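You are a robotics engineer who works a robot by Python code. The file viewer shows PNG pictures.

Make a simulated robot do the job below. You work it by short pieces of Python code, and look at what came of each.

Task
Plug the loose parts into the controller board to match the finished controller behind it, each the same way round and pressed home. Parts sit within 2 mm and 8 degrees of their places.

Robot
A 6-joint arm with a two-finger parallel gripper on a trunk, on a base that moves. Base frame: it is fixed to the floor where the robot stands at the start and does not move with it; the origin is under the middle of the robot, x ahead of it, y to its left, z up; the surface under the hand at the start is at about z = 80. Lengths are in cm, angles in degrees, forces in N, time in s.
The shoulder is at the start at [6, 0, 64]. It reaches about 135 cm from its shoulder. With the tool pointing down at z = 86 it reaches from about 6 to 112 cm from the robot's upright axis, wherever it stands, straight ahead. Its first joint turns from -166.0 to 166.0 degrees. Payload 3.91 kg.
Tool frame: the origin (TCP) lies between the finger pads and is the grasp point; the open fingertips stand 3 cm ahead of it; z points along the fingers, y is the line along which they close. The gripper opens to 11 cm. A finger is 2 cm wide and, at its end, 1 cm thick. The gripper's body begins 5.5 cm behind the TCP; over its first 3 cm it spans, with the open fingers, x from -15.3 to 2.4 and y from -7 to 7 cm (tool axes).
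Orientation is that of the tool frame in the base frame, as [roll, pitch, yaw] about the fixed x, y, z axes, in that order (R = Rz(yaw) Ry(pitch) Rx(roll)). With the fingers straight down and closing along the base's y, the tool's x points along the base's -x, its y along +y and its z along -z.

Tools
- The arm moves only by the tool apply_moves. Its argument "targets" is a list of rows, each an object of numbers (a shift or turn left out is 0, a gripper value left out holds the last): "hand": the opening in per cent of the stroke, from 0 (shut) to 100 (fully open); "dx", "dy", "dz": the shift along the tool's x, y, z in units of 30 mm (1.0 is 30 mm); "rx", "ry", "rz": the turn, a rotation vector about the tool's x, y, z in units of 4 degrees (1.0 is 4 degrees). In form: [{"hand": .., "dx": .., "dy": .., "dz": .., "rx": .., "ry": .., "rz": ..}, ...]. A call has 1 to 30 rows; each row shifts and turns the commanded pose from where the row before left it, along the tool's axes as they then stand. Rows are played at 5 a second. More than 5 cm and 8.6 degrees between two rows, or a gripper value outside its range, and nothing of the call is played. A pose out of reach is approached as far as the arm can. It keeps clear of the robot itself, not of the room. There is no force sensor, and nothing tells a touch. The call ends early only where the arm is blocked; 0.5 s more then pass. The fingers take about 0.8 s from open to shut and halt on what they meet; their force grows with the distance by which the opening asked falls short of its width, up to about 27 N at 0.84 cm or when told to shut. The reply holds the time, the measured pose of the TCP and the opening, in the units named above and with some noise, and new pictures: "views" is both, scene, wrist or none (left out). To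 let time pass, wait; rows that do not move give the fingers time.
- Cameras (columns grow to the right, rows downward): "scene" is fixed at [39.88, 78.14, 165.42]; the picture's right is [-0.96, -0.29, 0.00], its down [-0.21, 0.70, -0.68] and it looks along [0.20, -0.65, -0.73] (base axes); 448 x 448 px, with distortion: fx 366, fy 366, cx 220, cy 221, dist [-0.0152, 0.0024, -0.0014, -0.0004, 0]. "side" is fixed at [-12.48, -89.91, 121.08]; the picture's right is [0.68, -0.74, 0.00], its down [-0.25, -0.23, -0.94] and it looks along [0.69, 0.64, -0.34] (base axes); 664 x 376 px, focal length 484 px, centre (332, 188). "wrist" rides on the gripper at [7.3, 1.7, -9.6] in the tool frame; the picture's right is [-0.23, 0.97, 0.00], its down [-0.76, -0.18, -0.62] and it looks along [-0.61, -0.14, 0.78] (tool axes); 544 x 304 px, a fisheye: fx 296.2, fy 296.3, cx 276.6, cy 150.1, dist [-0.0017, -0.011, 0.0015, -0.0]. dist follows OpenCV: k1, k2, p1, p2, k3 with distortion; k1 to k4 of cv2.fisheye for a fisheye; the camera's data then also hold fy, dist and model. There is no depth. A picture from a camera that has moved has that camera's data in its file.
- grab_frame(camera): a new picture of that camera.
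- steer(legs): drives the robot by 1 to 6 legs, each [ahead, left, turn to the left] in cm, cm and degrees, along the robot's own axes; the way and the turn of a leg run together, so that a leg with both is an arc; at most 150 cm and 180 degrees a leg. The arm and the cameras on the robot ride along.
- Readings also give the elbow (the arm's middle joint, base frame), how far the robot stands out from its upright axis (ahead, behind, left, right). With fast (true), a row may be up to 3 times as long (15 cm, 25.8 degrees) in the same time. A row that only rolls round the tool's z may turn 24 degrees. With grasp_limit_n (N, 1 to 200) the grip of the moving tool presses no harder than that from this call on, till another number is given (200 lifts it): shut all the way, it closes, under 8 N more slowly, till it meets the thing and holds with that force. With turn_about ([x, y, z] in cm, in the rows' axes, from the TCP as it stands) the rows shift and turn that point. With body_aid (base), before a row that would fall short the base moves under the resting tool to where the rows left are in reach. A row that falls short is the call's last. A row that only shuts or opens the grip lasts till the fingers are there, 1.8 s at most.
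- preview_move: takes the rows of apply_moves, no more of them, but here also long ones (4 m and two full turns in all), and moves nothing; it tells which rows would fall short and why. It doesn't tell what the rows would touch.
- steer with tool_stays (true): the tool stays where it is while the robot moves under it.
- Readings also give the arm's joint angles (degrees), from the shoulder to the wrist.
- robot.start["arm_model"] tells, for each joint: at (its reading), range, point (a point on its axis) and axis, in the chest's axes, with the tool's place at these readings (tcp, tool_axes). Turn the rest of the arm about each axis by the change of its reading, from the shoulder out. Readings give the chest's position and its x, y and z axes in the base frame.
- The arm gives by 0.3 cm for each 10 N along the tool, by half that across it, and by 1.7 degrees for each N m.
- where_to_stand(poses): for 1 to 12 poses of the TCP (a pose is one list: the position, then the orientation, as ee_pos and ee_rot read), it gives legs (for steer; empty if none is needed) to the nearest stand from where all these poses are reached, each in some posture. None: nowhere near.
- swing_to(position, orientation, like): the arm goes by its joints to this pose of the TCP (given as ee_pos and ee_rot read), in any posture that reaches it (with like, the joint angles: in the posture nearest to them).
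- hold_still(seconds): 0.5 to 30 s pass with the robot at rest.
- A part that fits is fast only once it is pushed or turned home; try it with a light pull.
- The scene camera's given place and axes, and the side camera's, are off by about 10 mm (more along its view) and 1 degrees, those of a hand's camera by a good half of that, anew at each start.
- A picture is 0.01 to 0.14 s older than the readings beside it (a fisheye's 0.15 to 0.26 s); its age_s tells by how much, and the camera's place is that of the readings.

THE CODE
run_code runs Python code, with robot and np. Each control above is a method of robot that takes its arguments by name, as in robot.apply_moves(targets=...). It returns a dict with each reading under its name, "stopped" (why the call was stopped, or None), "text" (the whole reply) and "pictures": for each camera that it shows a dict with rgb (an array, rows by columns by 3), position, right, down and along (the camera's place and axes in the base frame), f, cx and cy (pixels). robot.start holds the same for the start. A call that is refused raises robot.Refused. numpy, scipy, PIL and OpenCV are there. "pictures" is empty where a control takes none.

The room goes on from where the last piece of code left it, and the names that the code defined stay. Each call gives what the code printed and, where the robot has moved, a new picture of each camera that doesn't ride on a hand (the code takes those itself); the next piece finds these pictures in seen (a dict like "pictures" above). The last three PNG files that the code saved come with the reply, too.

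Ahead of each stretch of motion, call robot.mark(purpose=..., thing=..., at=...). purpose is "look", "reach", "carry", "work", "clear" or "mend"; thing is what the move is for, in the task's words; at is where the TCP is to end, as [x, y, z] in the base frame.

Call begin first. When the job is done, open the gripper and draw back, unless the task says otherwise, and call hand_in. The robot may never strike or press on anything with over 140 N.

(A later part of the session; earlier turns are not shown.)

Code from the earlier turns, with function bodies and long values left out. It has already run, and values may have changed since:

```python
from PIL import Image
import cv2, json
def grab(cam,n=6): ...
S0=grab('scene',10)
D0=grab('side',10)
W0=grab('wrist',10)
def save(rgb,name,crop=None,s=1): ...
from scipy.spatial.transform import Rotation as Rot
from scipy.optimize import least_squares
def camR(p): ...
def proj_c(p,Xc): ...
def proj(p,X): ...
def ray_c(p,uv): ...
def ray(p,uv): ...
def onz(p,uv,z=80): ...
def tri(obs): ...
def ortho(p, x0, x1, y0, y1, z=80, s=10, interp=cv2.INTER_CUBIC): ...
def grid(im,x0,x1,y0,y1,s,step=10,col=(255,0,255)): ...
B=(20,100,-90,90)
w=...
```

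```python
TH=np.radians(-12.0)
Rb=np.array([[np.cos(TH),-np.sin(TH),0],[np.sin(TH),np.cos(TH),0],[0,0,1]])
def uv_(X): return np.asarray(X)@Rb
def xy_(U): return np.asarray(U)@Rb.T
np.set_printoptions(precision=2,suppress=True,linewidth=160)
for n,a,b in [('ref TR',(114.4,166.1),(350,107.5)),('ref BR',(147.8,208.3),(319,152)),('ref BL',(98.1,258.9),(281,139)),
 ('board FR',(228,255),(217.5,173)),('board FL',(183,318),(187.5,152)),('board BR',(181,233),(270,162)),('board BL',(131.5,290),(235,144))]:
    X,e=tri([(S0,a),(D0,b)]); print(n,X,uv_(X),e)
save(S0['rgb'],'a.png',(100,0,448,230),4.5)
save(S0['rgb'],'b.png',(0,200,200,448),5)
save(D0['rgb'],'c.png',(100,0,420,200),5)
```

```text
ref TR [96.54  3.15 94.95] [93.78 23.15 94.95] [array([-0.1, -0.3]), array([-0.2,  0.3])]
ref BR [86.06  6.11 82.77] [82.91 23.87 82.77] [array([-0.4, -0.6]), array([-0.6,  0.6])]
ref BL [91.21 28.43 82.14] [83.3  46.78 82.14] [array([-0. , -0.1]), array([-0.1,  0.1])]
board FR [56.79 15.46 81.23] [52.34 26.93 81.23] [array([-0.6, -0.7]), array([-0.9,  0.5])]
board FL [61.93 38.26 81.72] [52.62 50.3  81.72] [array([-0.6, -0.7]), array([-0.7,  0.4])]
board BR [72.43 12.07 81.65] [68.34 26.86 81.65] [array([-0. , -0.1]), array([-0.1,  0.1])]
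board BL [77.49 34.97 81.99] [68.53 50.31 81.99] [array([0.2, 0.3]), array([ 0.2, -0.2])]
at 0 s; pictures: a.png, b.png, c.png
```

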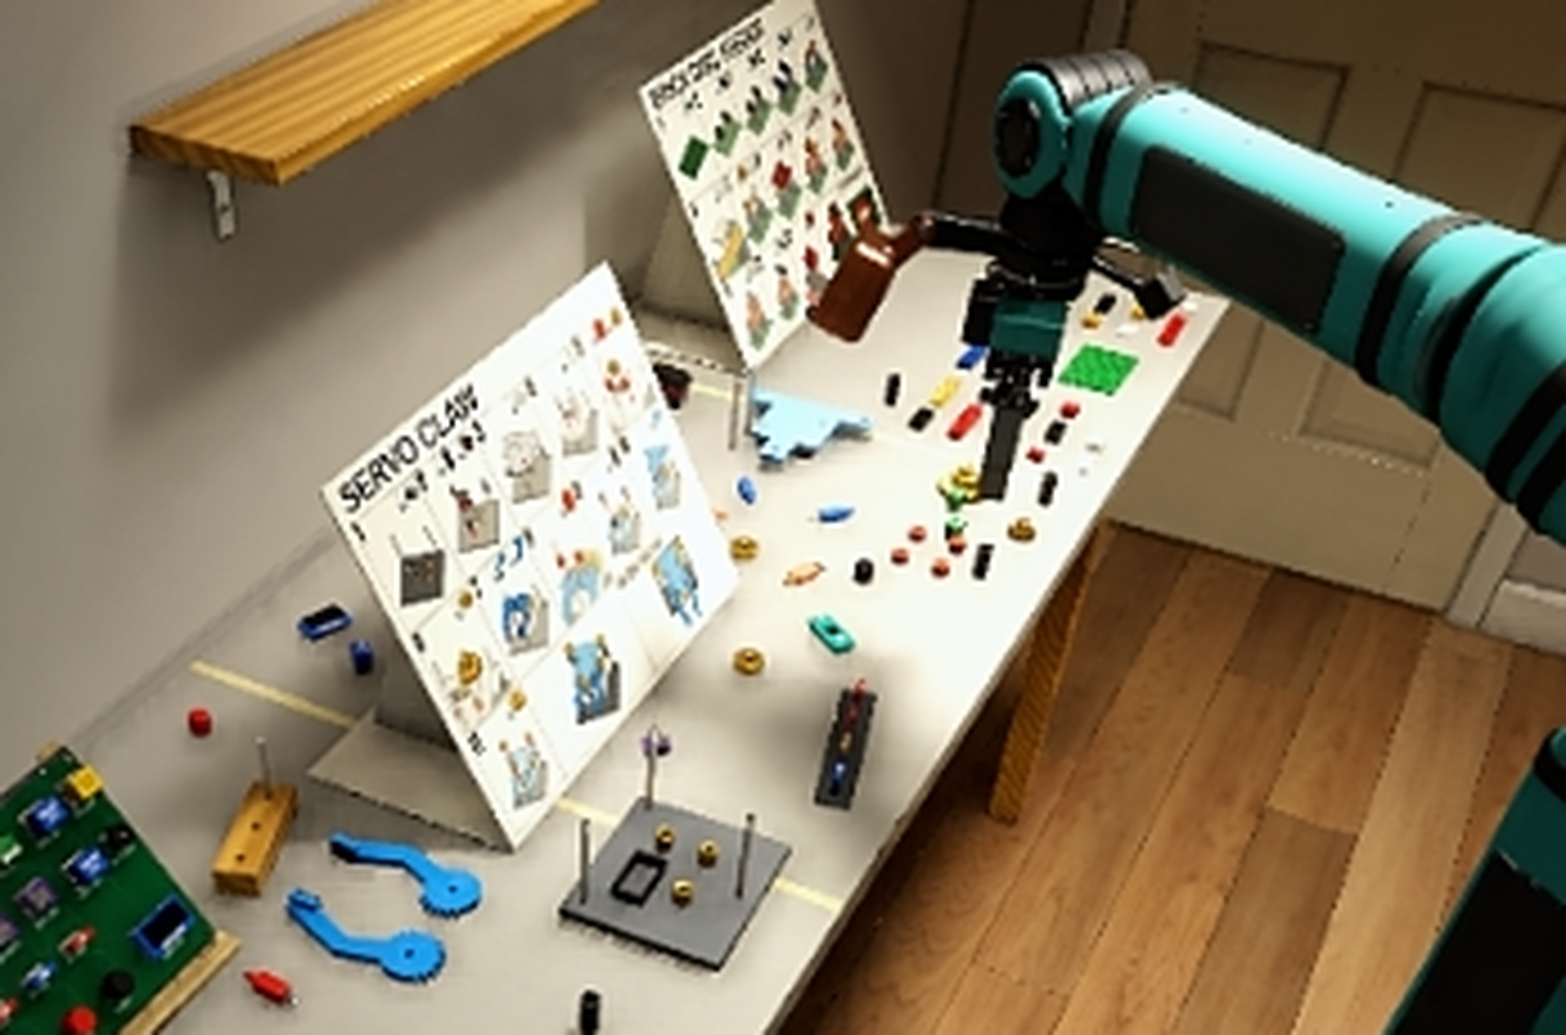

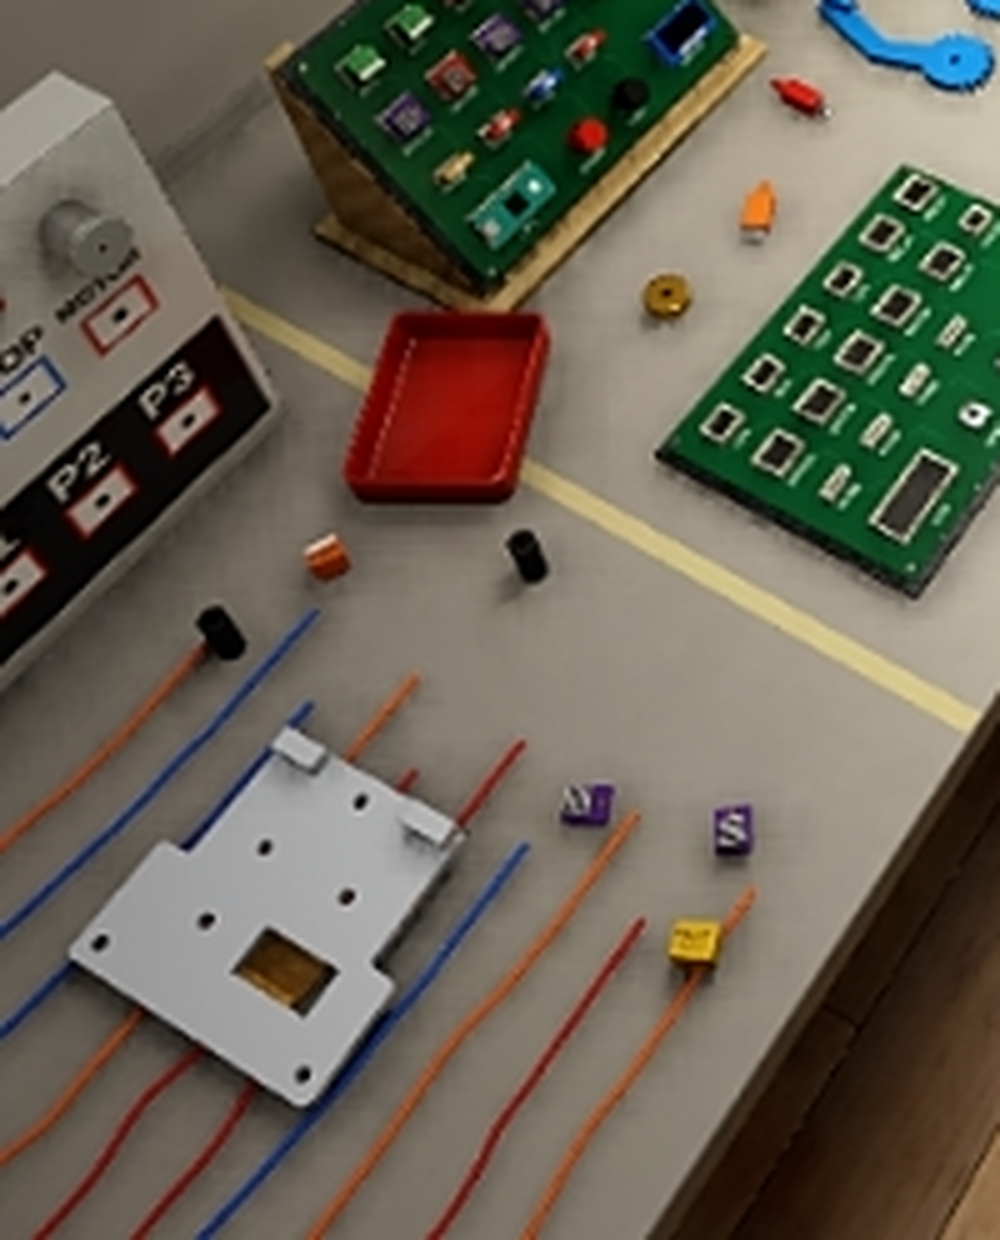

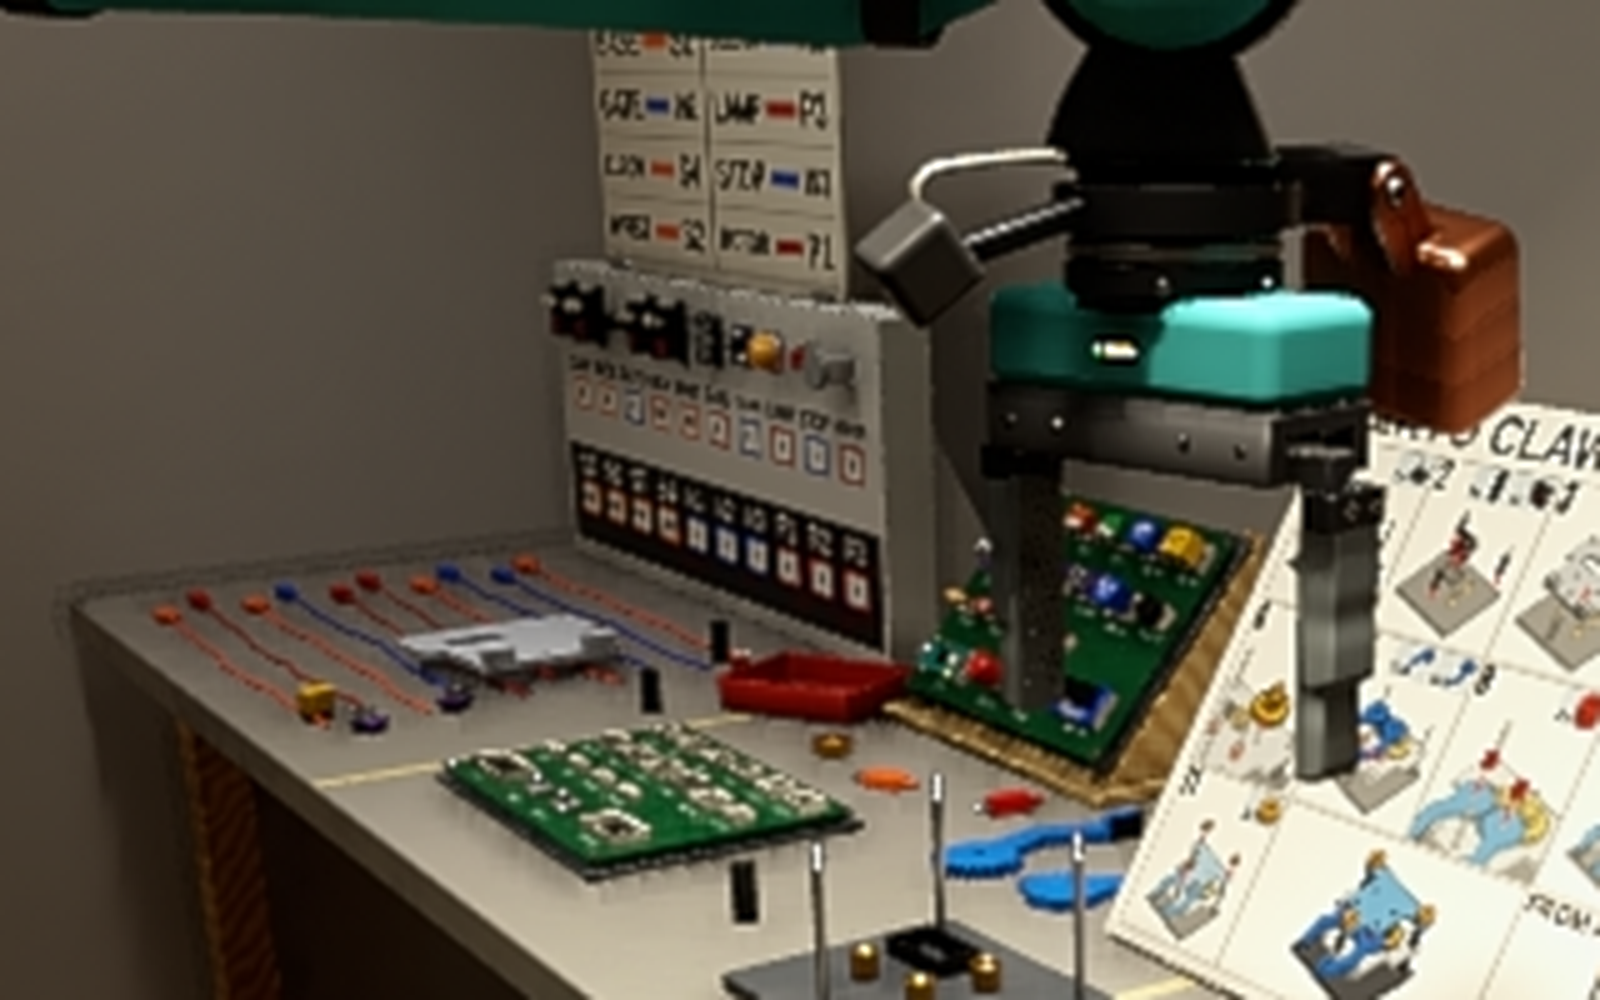

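```python
X,e=tri([(S0,(162,40.5)),(D0,(444,17))]); print('shelf',X,uv_(X),e)
R0=np.diag([-1.,1,-1])
def RZ(a): return Rot.from_euler('z',a,degrees=True).as_matrix()
def RY(a): return Rot.from_euler('y',a,degrees=True).as_matrix()
def RX(a): return Rot.from_euler('x',a,degrees=True).as_matrix()
def RT(psi=0,pitch=0,roll=0):
    # bench-frame tool orientation; pitch>0 points the fingers towards the tool's -x
    return RZ(psi)@R0@RY(-pitch)@RX(roll)
def meas(r):
    return uv_(r['ee_pos']), Rb.T@Rot.from_euler('xyz',r['ee_rot'],degrees=True).as_matrix()
def ang(R):
    psi=np.degrees(np.arctan2(-R[0,1],R[1,1])); Q=R0@RZ(-psi)@R
    e=Rot.from_matrix(Q).as_euler('YXZ',degrees=True)
    return np.array([psi,-e[0],e[1]])
class St: pass
st=St(); st.p,st.R=meas(robot.start); st.hand=100.; st.last=robot.start; st.log=[]
print(st.p,ang(st.R))
# arm model
AM=robot.start['arm_model']; JI=[0,1,3,4,5,6]
def fk(q,full=False):
    R=np.eye(3);t=np.zeros(3);pts=[]
    for i in range(7):
        a=np.array(AM['axis'][i]);pt=np.array(AM['point'][i]); pts.append(R@pt+t)
        if i==2: continue
        Ri=Rot.from_rotvec(a/np.linalg.norm(a)*np.radians(q[i]-AM['at'][i])).as_matrix()
        t=R@(pt-Ri@pt)+t; R=R@Ri
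    p=R@np.array(AM['tcp'])+t; Rt=R@np.array(AM['tool_axes']).T
    return (p,Rt,pts) if full else (p,Rt)
def chest(r=None):
    r=r or st.last
    return uv_(r['chest position']), Rb.T@np.array(r['chest axes']).T
def ik(p,R,q0=None,ch=None):
    c,C=ch or chest(); q=np.array(st.last['joint angles'] if q0 is None else q0,float)
    pl=C.T@(np.asarray(p)-c); Rl=C.T@R
    def f(x):
        qq=q.copy();qq[JI]=x;a,b=fk(qq)
        return np.r_[a-pl,30*Rot.from_matrix(b@Rl.T).as_rotvec()]
    s=least_squares(f,q[JI],method='lm'); q[JI]=s.x
    pts=[c+C@x for x in fk(q,True)[2]]
    return q,np.abs(s.fun).max(),pts
def path(wps,vmax=4.5,wmax=8.0,acc=1.6,blend=4.0,vend=None,start=None):
    # wps: list of (p,R or None,hand or None); rounded corners, eased ends; gives poses, one a row
    p0,R_,h0=start or (st.p,st.R,st.hand)
    P=[np.array(p0,float)];Rs=[R_];H=[h0]
    for w in wps:
        P.append(np.array(w[0],float));Rs.append(Rs[-1] if len(w)<2 or w[1] is None else w[1]);H.append(H[-1] if len(w)<3 or w[2] is None else w[2])
    rv=[Rot.from_matrix(Rs[i].T@Rs[i+1]).as_rotvec() for i in range(len(P)-1)]
    L=[max(np.linalg.norm(P[i+1]-P[i]),np.degrees(np.linalg.norm(rv[i]))*vmax/wmax,1e-6) for i in range(len(P)-1)]
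    S=np.r_[0,np.cumsum(L)]
    def lin(s):
        i=int(min(max(np.searchsorted(S,s,'right')-1,0),len(L)-1));t=(s-S[i])/L[i]
        return P[i]+t*(P[i+1]-P[i]),Rs[i]@Rot.from_rotvec(t*rv[i]).as_matrix(),H[i]+t*(H[i+1]-H[i])
    def at(s):
        p,R,h=lin(s)
        for i in range(1,len(P)-1):
            b=min(blend,L[i-1]/2,L[i]/2)
            if abs(s-S[i])<b:
                t=(s-S[i]+b)/(2*b);a=lin(S[i]-b)[0];c=lin(S[i]+b)[0]
                p=(1-t)**2*a+2*t*(1-t)*P[i]+t*t*c
        return p,R,h
    T=S[-1]; n=1
    ae=acc if vend is None else vend
    while True:
        k=np.arange(n); v=np.minimum(np.minimum(acc*(k+.75),ae*(n-k-.25)),vmax)
        if v.sum()>=T: break
        n+=1
    ss=np.cumsum(v)*T/v.sum(); ss[-1]=T
    return [at(s) for s in ss]
def rows_of(poses,p=None,R=None):
    p=st.p if p is None else p;R=st.R if R is None else R;rows=[]
    for q,Q,h in poses:
        d=R.T@(q-p)/3;r=np.degrees(Rot.from_matrix(R.T@Q).as_rotvec())/4
        rows.append(dict(hand=float(np.clip(h,0,100)),dx=float(d[0]),dy=float(d[1]),dz=float(d[2]),rx=float(r[0]),ry=float(r[1]),rz=float(r[2])));p,R=q,Q
    return rows
def play(poses,quiet=False,**kw):
    for i in range(0,len(poses),30):
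        ch=poses[i:i+30]
        r=robot.apply_moves(targets=rows_of(ch),**kw)
        st.p,st.R,st.hand=ch[-1];st.last=r
        mp,mR=meas(r); st.mp,st.mR=mp,mR
        st.log.append((r['time_s'],st.p.copy(),st.R.copy(),mp,mR,r['finger_gap'],r['joint angles']))
        if not quiet or r['stopped']:
            print('t%.1f n%d'%(r['time_s'],len(ch)),'cmd',st.p,ang(st.R),'err',mp-st.p,np.degrees(Rot.from_matrix(mR@st.R.T).as_rotvec()),'gap',r['finger_gap'])
        if r['stopped']:
            print(r['text']); raise RuntimeError('stopped: %s'%r['stopped'])
    return r
def go(wps,quiet=False,grasp_limit_n=None,**kw):
    k={} if grasp_limit_n is None else dict(grasp_limit_n=grasp_limit_n)
    return play(path(wps,**kw),quiet,**k)
def mark(purpose,thing,at): robot.mark(purpose=purpose,thing=thing,at=[round(float(a),1) for a in xy_(at)])
ps=path([((47,-10,104),None),((51,35,98),RT(0))],blend=15)
print(len(ps)); print(robot.preview_move(targets=rows_of(ps))['text'])
print(ik(*ps[-1][:2]))
```

```text
shelf [ 91.43 -29.24 120.49] [ 95.51  -9.6  120.49] [array([ 0., -0.]), array([-0. ,  0.1])]
[ 48.37 -32.59 104.65] [12.   0.1  0. ]
18
every row is in reach
(array([-24.79,  -2.83,   0.  , 102.91,  -0.  ,  79.93,  36.79]), np.float64(2.1316282072803006e-14), [array([ 5.86,  1.24, 49.08]), array([ 5.86,  1.24, 64.08]), array([ 5.15,  0.71, 81.85]), array([  7.21,   2.25, 123.52]), array([ 21.66,  13.06, 125.01]), array([ 51. ,  35. , 118.5]), array([ 51. ,  35. , 111.5])])
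at 0 s; pictures: scene, side
```

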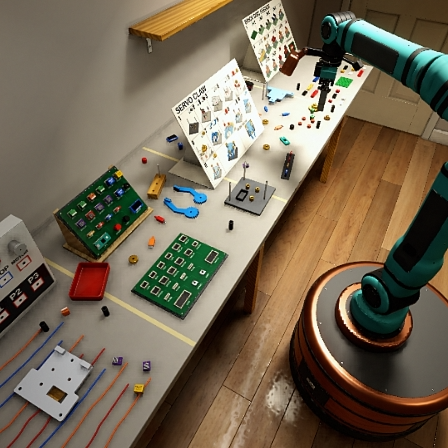

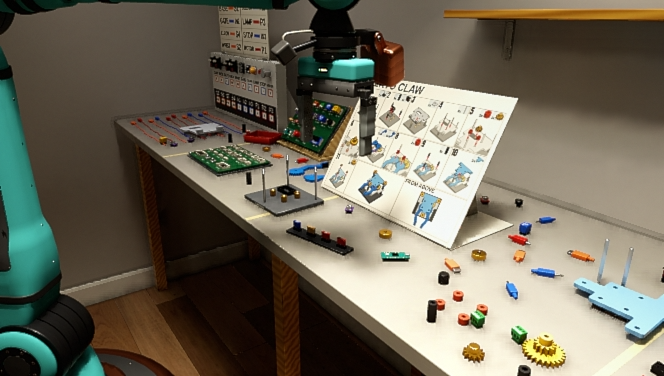

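```python
VIEWS={}
def snap(name,n=8):
    ps=[robot.grab_frame(camera='wrist')['pictures']['wrist'] for i in range(n+1)][1:]
    p=dict(ps[-1]); fr=[q['rgb'] for q in ps]
    p['rgb']=np.mean([f.astype(np.float32) for f in fr],0); p['frames']=fr
    p['poses']=[(uv_(q['position']),Rb.T@camR(q)) for q in ps]
    p['position']=np.mean([a for a,b in p['poses']],0); R=Rot.from_matrix([b for a,b in p['poses']]).mean().as_matrix()
    p['right'],p['down'],p['along']=R.T
    p['cmd']=(st.p.copy(),st.R.copy()); p['meas']=meas(st.last); p['gap']=st.last['finger_gap']; p['q']=st.last['joint angles']
    VIEWS[name]=p; return p
def tob(p):
    q=dict(p)
    for k in ['position','right','down','along']: q[k]=uv_(p[k])
    return q
S0b,D0b,W0b=tob(S0),tob(D0),tob(W0)
W0b['cmd']=W0b['meas']=meas(robot.start);W0b['gap']=10.99;VIEWS['start']=W0b
mark('look','controller board',(52,37,97))
r=go([((48,-8,104),None),((52,37,97),RT(0))],blend=15)
print(r['text'])
p=snap('A')
for a,b in p['poses']: print(a,b[:,2])
save(p['rgb'][::-1,::-1],'a.png',None,3)
```

```text
t5.1 n18 cmd [52. 37. 97.] [0. 0. 0.] err [-0.17  0.08  0.13] [ 0.1  0.1 -0.1] gap 10.99
time_s: 5.1
ee_pos: [58.41, 25.49, 97.13]
ee_rot: [179.9, -0.1, 167.9]
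finger_gap: 10.99
joint angles: [-25.9, -1.3, 0.0, 102.0, 0.0, 79.2, 37.9]
elbow: [9.08, 1.45, 123.24]
joints allow a turn about the tool's z of: [130.0, -210.0]
robot x, y, heading: [0.27, -0.11, 0.1]
stands out: [74.4, 30.5, 32.4, 30.5]
chest position: [6.16, 0.02, 63.85]
chest axes: [[1.0, 0.0, -0.0027], [0.0, 1.0, -0.0008], [0.0027, 0.0008, 1.0]]
[ 44.66  38.61 106.6 ] [ 0.61 -0.14 -0.78]
[ 44.66  38.61 106.6 ] [ 0.61 -0.14 -0.78]
[ 44.66  38.61 106.6 ] [ 0.61 -0.14 -0.78]
[ 44.66  38.61 106.6 ] [ 0.61 -0.14 -0.78]
[ 44.66  38.61 106.6 ] [ 0.61 -0.14 -0.78]
[ 44.66  38.61 106.6 ] [ 0.61 -0.14 -0.78]
[ 44.66  38.61 106.6 ] [ 0.61 -0.14 -0.78]
[ 44.66  38.61 106.6 ] [ 0.61 -0.14 -0.78]
at 5 s; pictures: scene, side, a.png
```

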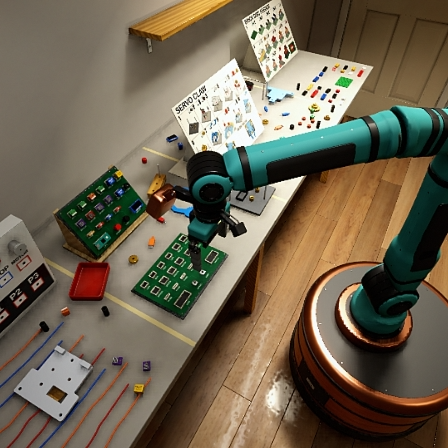

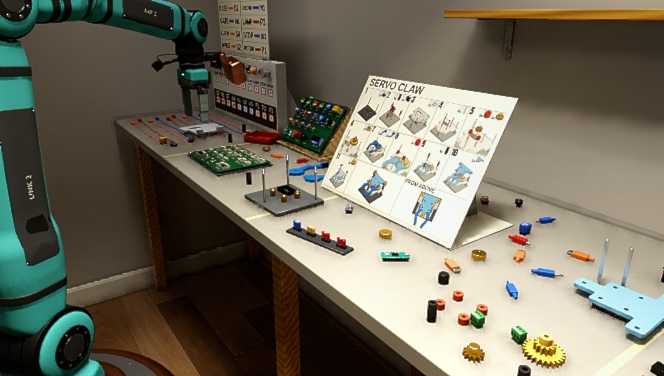

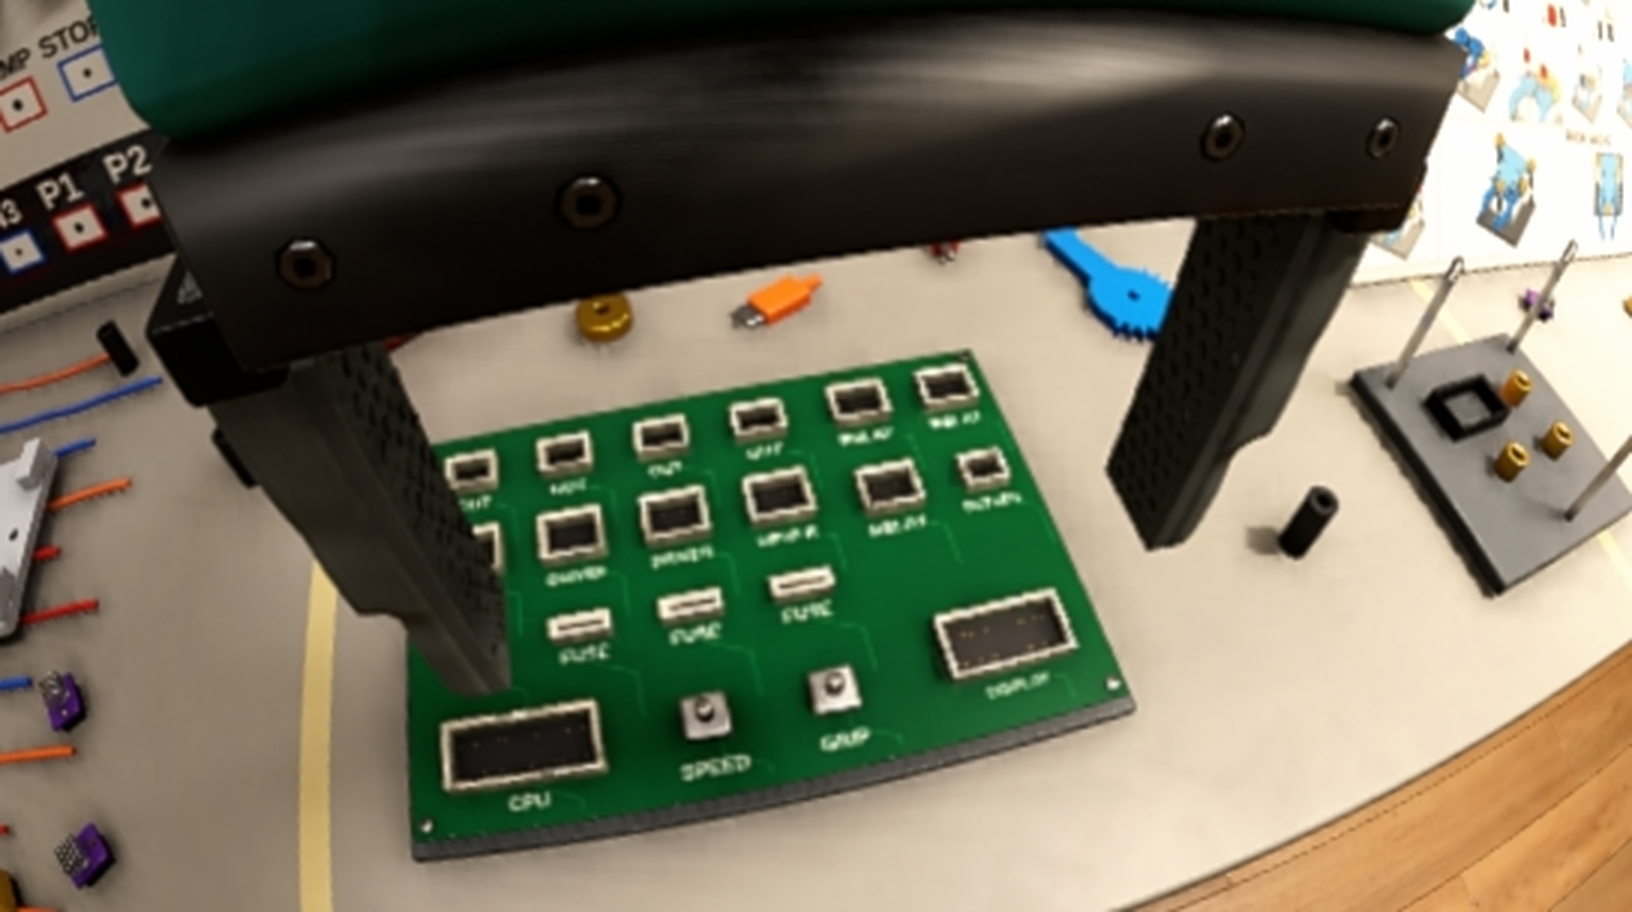

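```python
CAM0=np.array([7.3,1.7,-9.6])
def tcp_for_cam(c,R): return np.asarray(c)-R@CAM0
Rl=RT(0,19)
t1=tcp_for_cam((73.2,40.5,102.0),Rl);print(t1,t1+Rl@[0,0,3],t1+Rl@[-15.3,7,-5.5])
mark('look','finished controller',t1)
r=go([(t1,Rl)],vmax=4,vend=1.0)
p=snap('C1',12)
print(p['position'],st.p+st.R@CAM0)
save(p['rgb'][::-1,::-1],'a.png',None,3)
```

```text
[83.23 38.8  95.3 ] [84.2  38.8  92.46] [ 95.9   45.8  105.48]
t7.8 n11 cmd [83.23 38.8  95.3 ] [ 0. 19.  0.] err [-0.2   0.15  0.28] [-0.28  0.3   0.  ] gap 10.99
[ 73.1   40.54 102.15] [ 73.2  40.5 102. ]
at 8 s; pictures: scene, side, a.png
```

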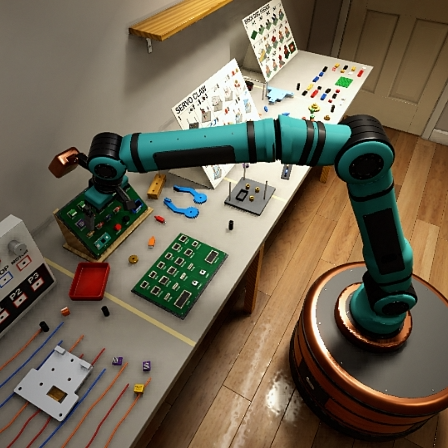

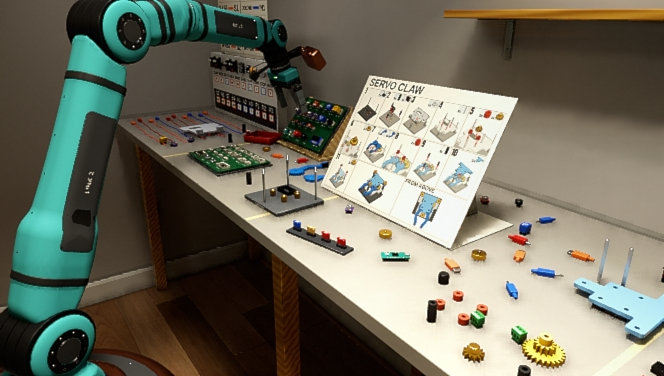

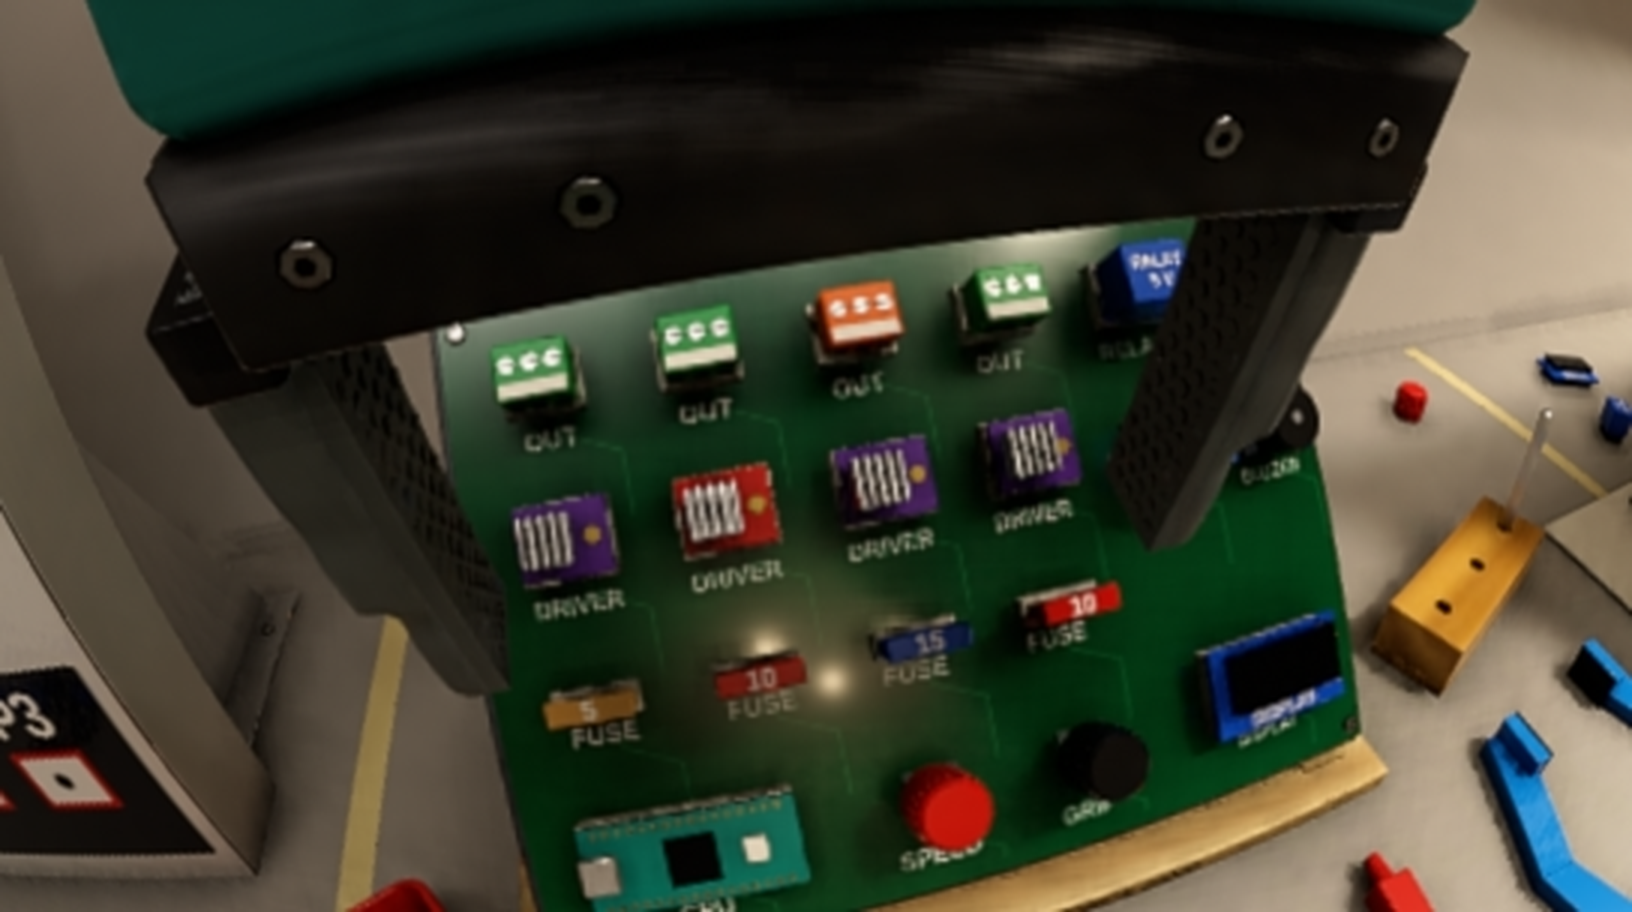

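```python
t2=tcp_for_cam((73.5,29.5,102.3),Rl)
mark('look','finished controller',t2)
r=go([(t2,Rl)],vmax=4,vend=1.0)
p=snap('C2',12)
print(p['position'],st.p+st.R@CAM0)
save(p['rgb'][::-1,::-1],'a.png',None,3)
save(VIEWS['C1']['rgb'][::-1,::-1],'b.png',(150,70,400,304),5)
save(p['rgb'][::-1,::-1],'c.png',(150,70,400,304),5)
```

```text
t9.5 n6 cmd [83.53 27.8  95.6 ] [ 0. 19.  0.] err [-0.16 -0.06  0.12] [-0.28  0.3   0.  ] gap 10.99
[ 73.35  29.48 102.45] [ 73.5  29.5 102.3]
at 10 s; pictures: scene, side, a.png, b.png, c.png
```

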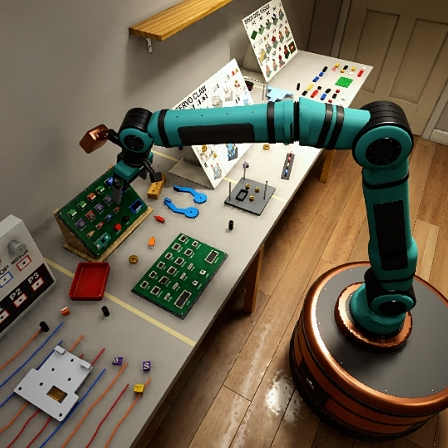

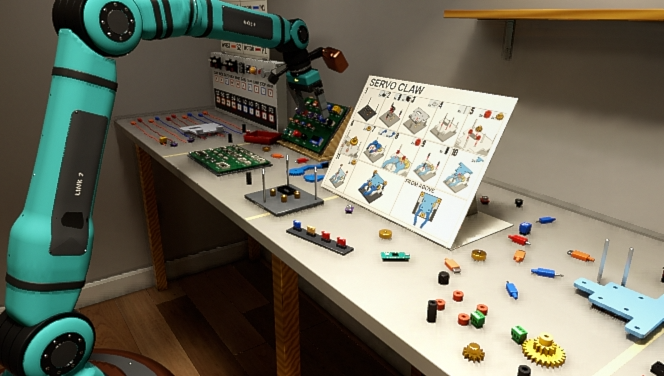

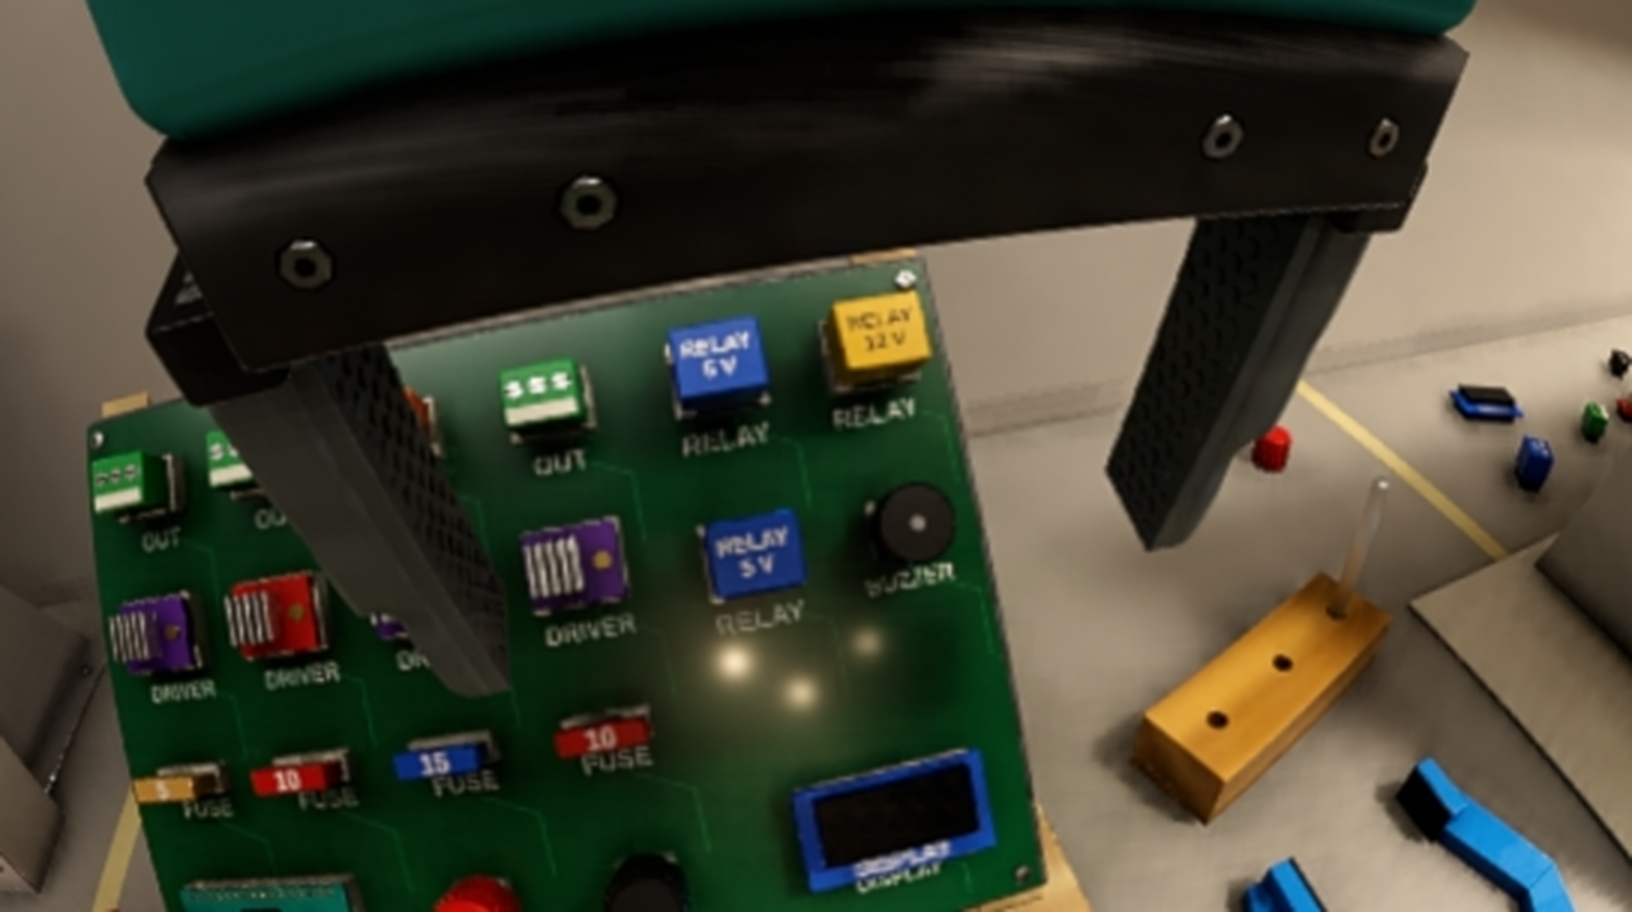

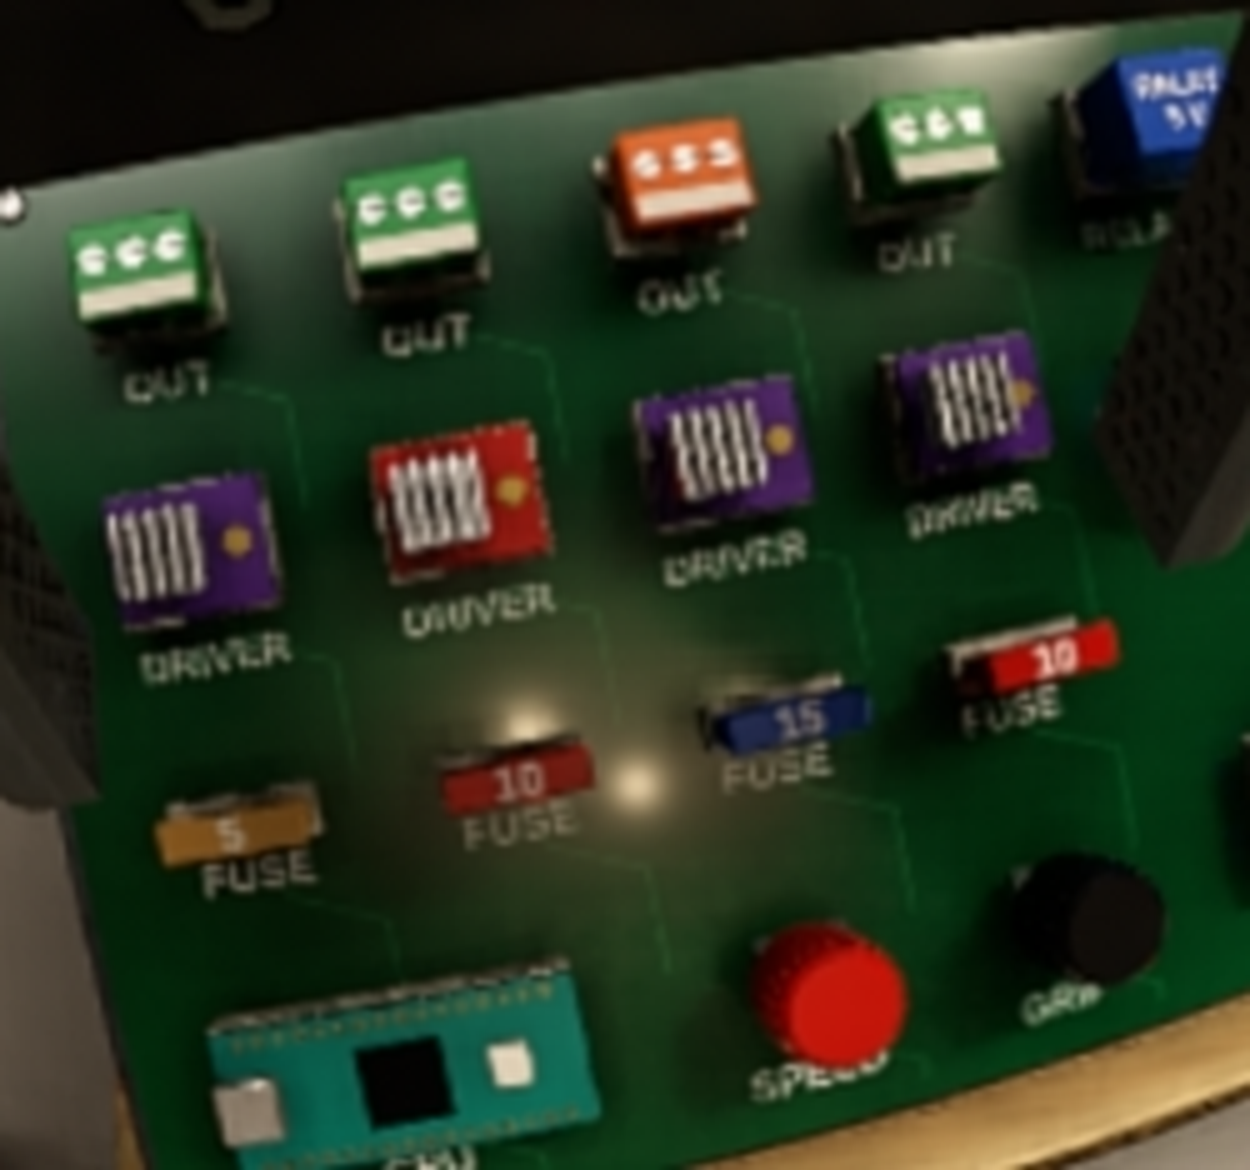

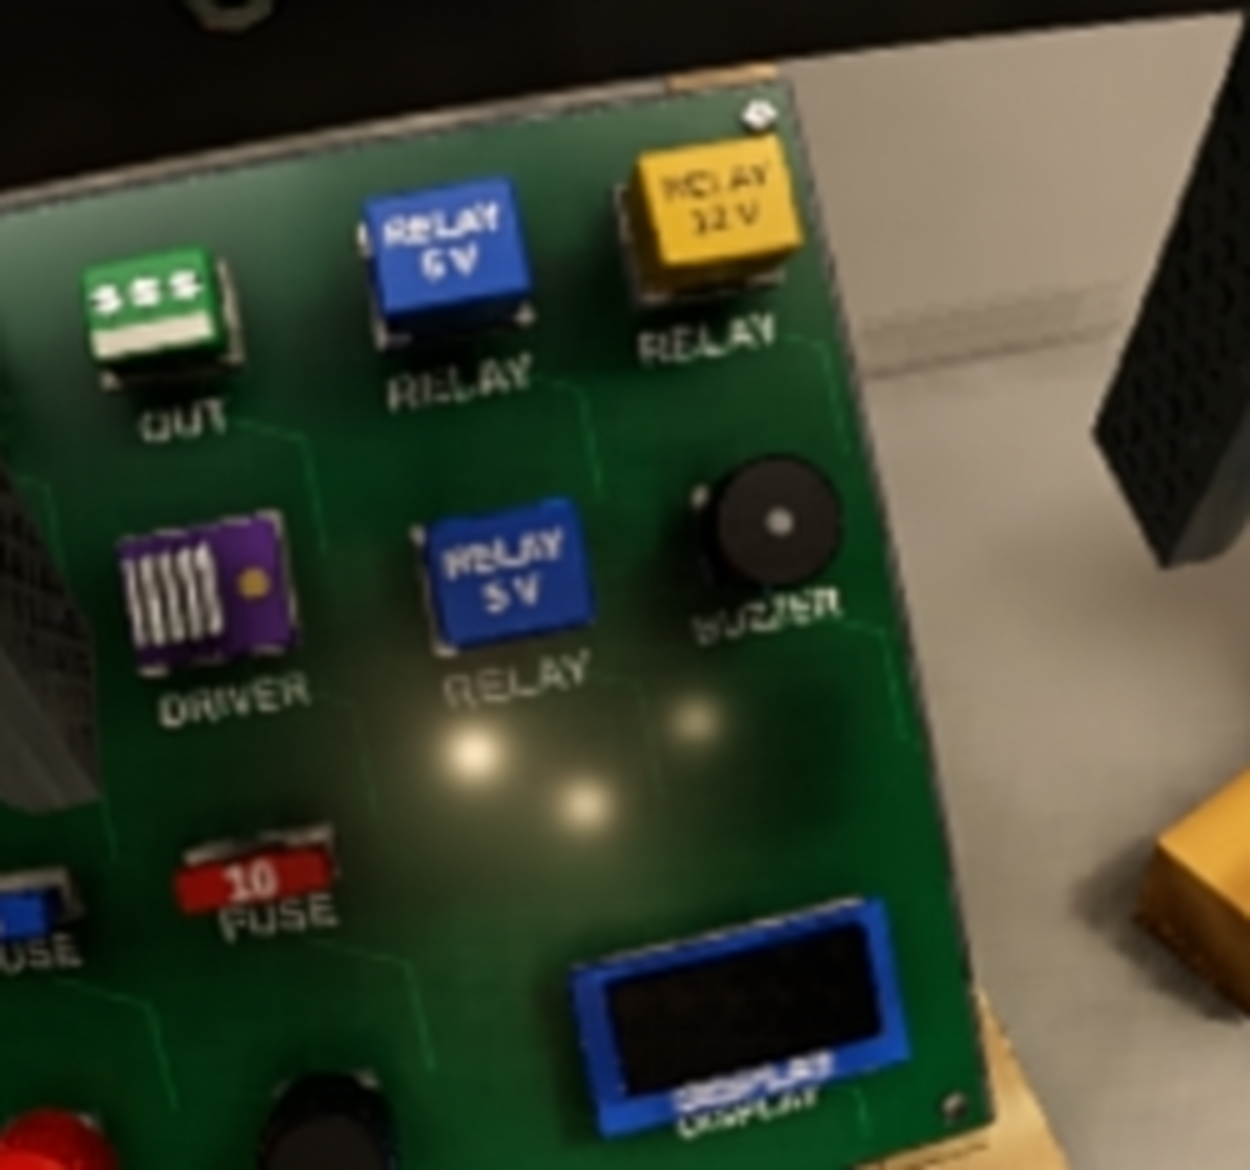

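```python
def flip(p):
    if p.get('flipped'): return p
    q=dict(p);q['rgb']=np.ascontiguousarray(p['rgb'][::-1,::-1]);q['cx']=543-p['cx'];q['cy']=303-p['cy']
    q['right']=-p['right'];q['down']=-p['down'];q['flipped']=True
    if 'frames' in q: q['frames']=[f[::-1,::-1] for f in p['frames']]
    q['pos0']=q['position'].copy();q['R0']=camR(q)
    u,s_,vt=np.linalg.svd(q['R0']);q['R0']=u@vt
    return q
for k in VIEWS: VIEWS[k]=flip(VIEWS[k])
# nominal mount from the readings
for k,v in VIEWS.items():
    mp,mR=v['meas']; print(k,mR.T@(v['pos0']-mp),(mR.T@v['R0']).T.round(4).tolist())
np.set_printoptions(precision=3,suppress=True,linewidth=160)
def zoom(p,x0,y0,w,h,s,name=None,pts=None,segs=None,gamma=1.0,tick=10):
    rgb=p['rgb'] if isinstance(p,dict) else p
    M=np.array([[s,0,-x0*s],[0,s,-y0*s]],float)   # zoomed X = s*(x-x0)
    im=cv2.warpAffine(np.asarray(rgb,np.float32),M,(int(w*s),int(h*s)),flags=cv2.INTER_CUBIC)
    im=(255*(np.clip(im,0,255)/255)**gamma).astype(np.uint8)
    if tick:
        for x in range(int(np.ceil(x0/tick)*tick),int(x0+w),tick):
            X=int((x-x0)*s);cv2.line(im,(X,0),(X,6),(255,0,255),1);cv2.putText(im,str(x),(X-12,18),0,.4,(255,0,255),1)
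        for y in range(int(np.ceil(y0/tick)*tick),int(y0+h),tick):
            Y=int((y-y0)*s);cv2.line(im,(0,Y),(6,Y),(255,0,255),1);cv2.putText(im,str(y),(8,Y+4),0,.4,(255,0,255),1)
    f=lambda q:(int(round((q[0]-x0)*s*16)),int(round((q[1]-y0)*s*16)))
    if segs is not None:
        for sg in segs:
            col=sg[1] if isinstance(sg,tuple) else (0,255,255); q=sg[0] if isinstance(sg,tuple) else sg
            for a,b in zip(q[:-1],q[1:]): cv2.line(im,f(a),f(b),col,1,cv2.LINE_AA,4)
    if pts is not None:
        for q in pts: cv2.circle(im,f(q),3*16,(255,0,255),1,cv2.LINE_AA,4)
    if name: Image.fromarray(im).save(name)
    return im
def tile(ims,name,cols=2):
    h=max(i.shape[0] for i in ims);w=max(i.shape[1] for i in ims);n=len(ims);rows=(n+cols-1)//cols
    T=np.zeros((rows*h,cols*w,3),np.uint8)
    for k,i in enumerate(ims): T[k//cols*h:k//cols*h+i.shape[0],k%cols*w:k%cols*w+i.shape[1]]=np.clip(i,0,255)
    Image.fromarray(T).save(name)
v=VIEWS['start'];mp,mR=v['meas']
tips=np.array([[x,y,3] for y in(5.495,-5.495) for x in(1,-1)])
uvp=proj(v,mp+tips@mR.T);print(uvp)
tile([zoom(v,110,160,80,80,10,pts=uvp,gamma=.6),zoom(v,355,120,80,80,10,pts=uvp,gamma=.6)],'a.png')
```

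```text
start [ 7.37  1.58 -9.58] [[0.2268, -0.9739, 0.0], [0.7635, 0.1778, 0.6209], [-0.6047, -0.1408, 0.7839]]
A [ 7.19  1.54 -9.45] [[0.2246, -0.9745, -0.0002], [0.7606, 0.1751, 0.6252], [-0.6092, -0.1405, 0.7805]]
C1 [ 7.29  1.56 -9.41] [[0.2289, -0.9735, 0.0006], [0.7621, 0.1796, 0.622], [-0.6056, -0.1419, 0.783]]
C2 [ 7.32  1.7  -9.59] [[0.2272, -0.9739, 0.0018], [0.7617, 0.1788, 0.6227], [-0.6068, -0.1401, 0.7824]]
[[156.379 229.14 ]
 [155.151 194.118]
 [370.921 185.323]
 [356.344 155.811]]
at 10 s; pictures: a.png
```

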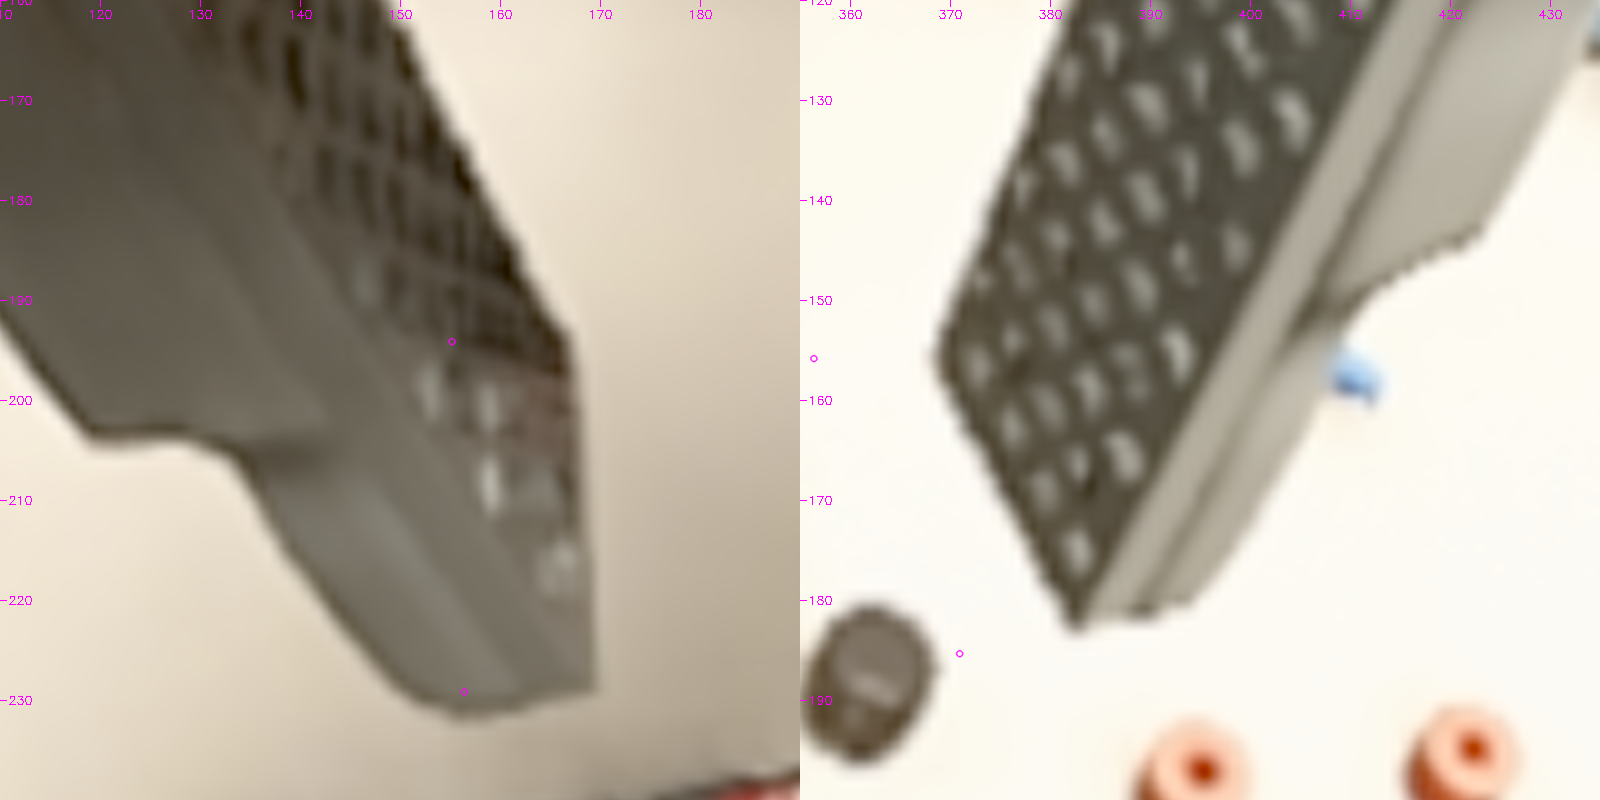

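```python
A_=[];B_=[];J_=[]
for i in range(6):
    r=robot.hold_still(seconds=0.5); p=robot.grab_frame(camera='wrist')['pictures']['wrist']
    mp,mR=meas(r)
    print(mp,r['ee_rot'],uv_(p['position']),np.array(p['along']).round(4).tolist(),r['joint angles'],r['chest position'],r['finger_gap'],r['time_s'])
```

```text
[83.365 27.739 95.71 ] [-179.7, 18.7, 168.1] [ 73.362  29.487 102.44 ] [0.7775, -0.3121, -0.546] [-8.6, 15.7, 0.0, 83.6, -7.5, 63.2, 22.9] [6.18, 0.05, 63.97] 10.99 10.0
[83.362 27.748 95.71 ] [-179.7, 18.7, 168.1] [ 73.37   29.499 102.44 ] [0.7775, -0.3121, -0.546] [-8.6, 15.7, 0.0, 83.6, -7.5, 63.2, 22.9] [6.18, 0.05, 63.97] 10.99 10.5
[83.362 27.748 95.71 ] [-179.7, 18.7, 168.1] [ 73.36   29.497 102.44 ] [0.7775, -0.3121, -0.546] [-8.6, 15.7, 0.0, 83.6, -7.5, 63.2, 22.9] [6.18, 0.05, 63.97] 10.99 11.0
[83.362 27.748 95.71 ] [-179.7, 18.7, 168.1] [ 73.36   29.497 102.44 ] [0.7775, -0.3121, -0.546] [-8.6, 15.7, 0.0, 83.6, -7.5, 63.2, 22.9] [6.18, 0.05, 63.97] 10.99 11.6
[83.362 27.748 95.71 ] [-179.7, 18.7, 168.1] [ 73.37   29.499 102.44 ] [0.7775, -0.3121, -0.546] [-8.6, 15.7, 0.0, 83.6, -7.5, 63.2, 22.9] [6.18, 0.05, 63.97] 10.99 12.1
[83.362 27.748 95.71 ] [-179.7, 18.7, 168.1] [ 73.37   29.499 102.44 ] [0.7775, -0.3121, -0.546] [-8.6, 15.7, 0.0, 83.6, -7.5, 63.2, 22.9] [6.18, 0.05, 63.97] 10.99 12.6
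at 13 s; pictures: scene, side
```

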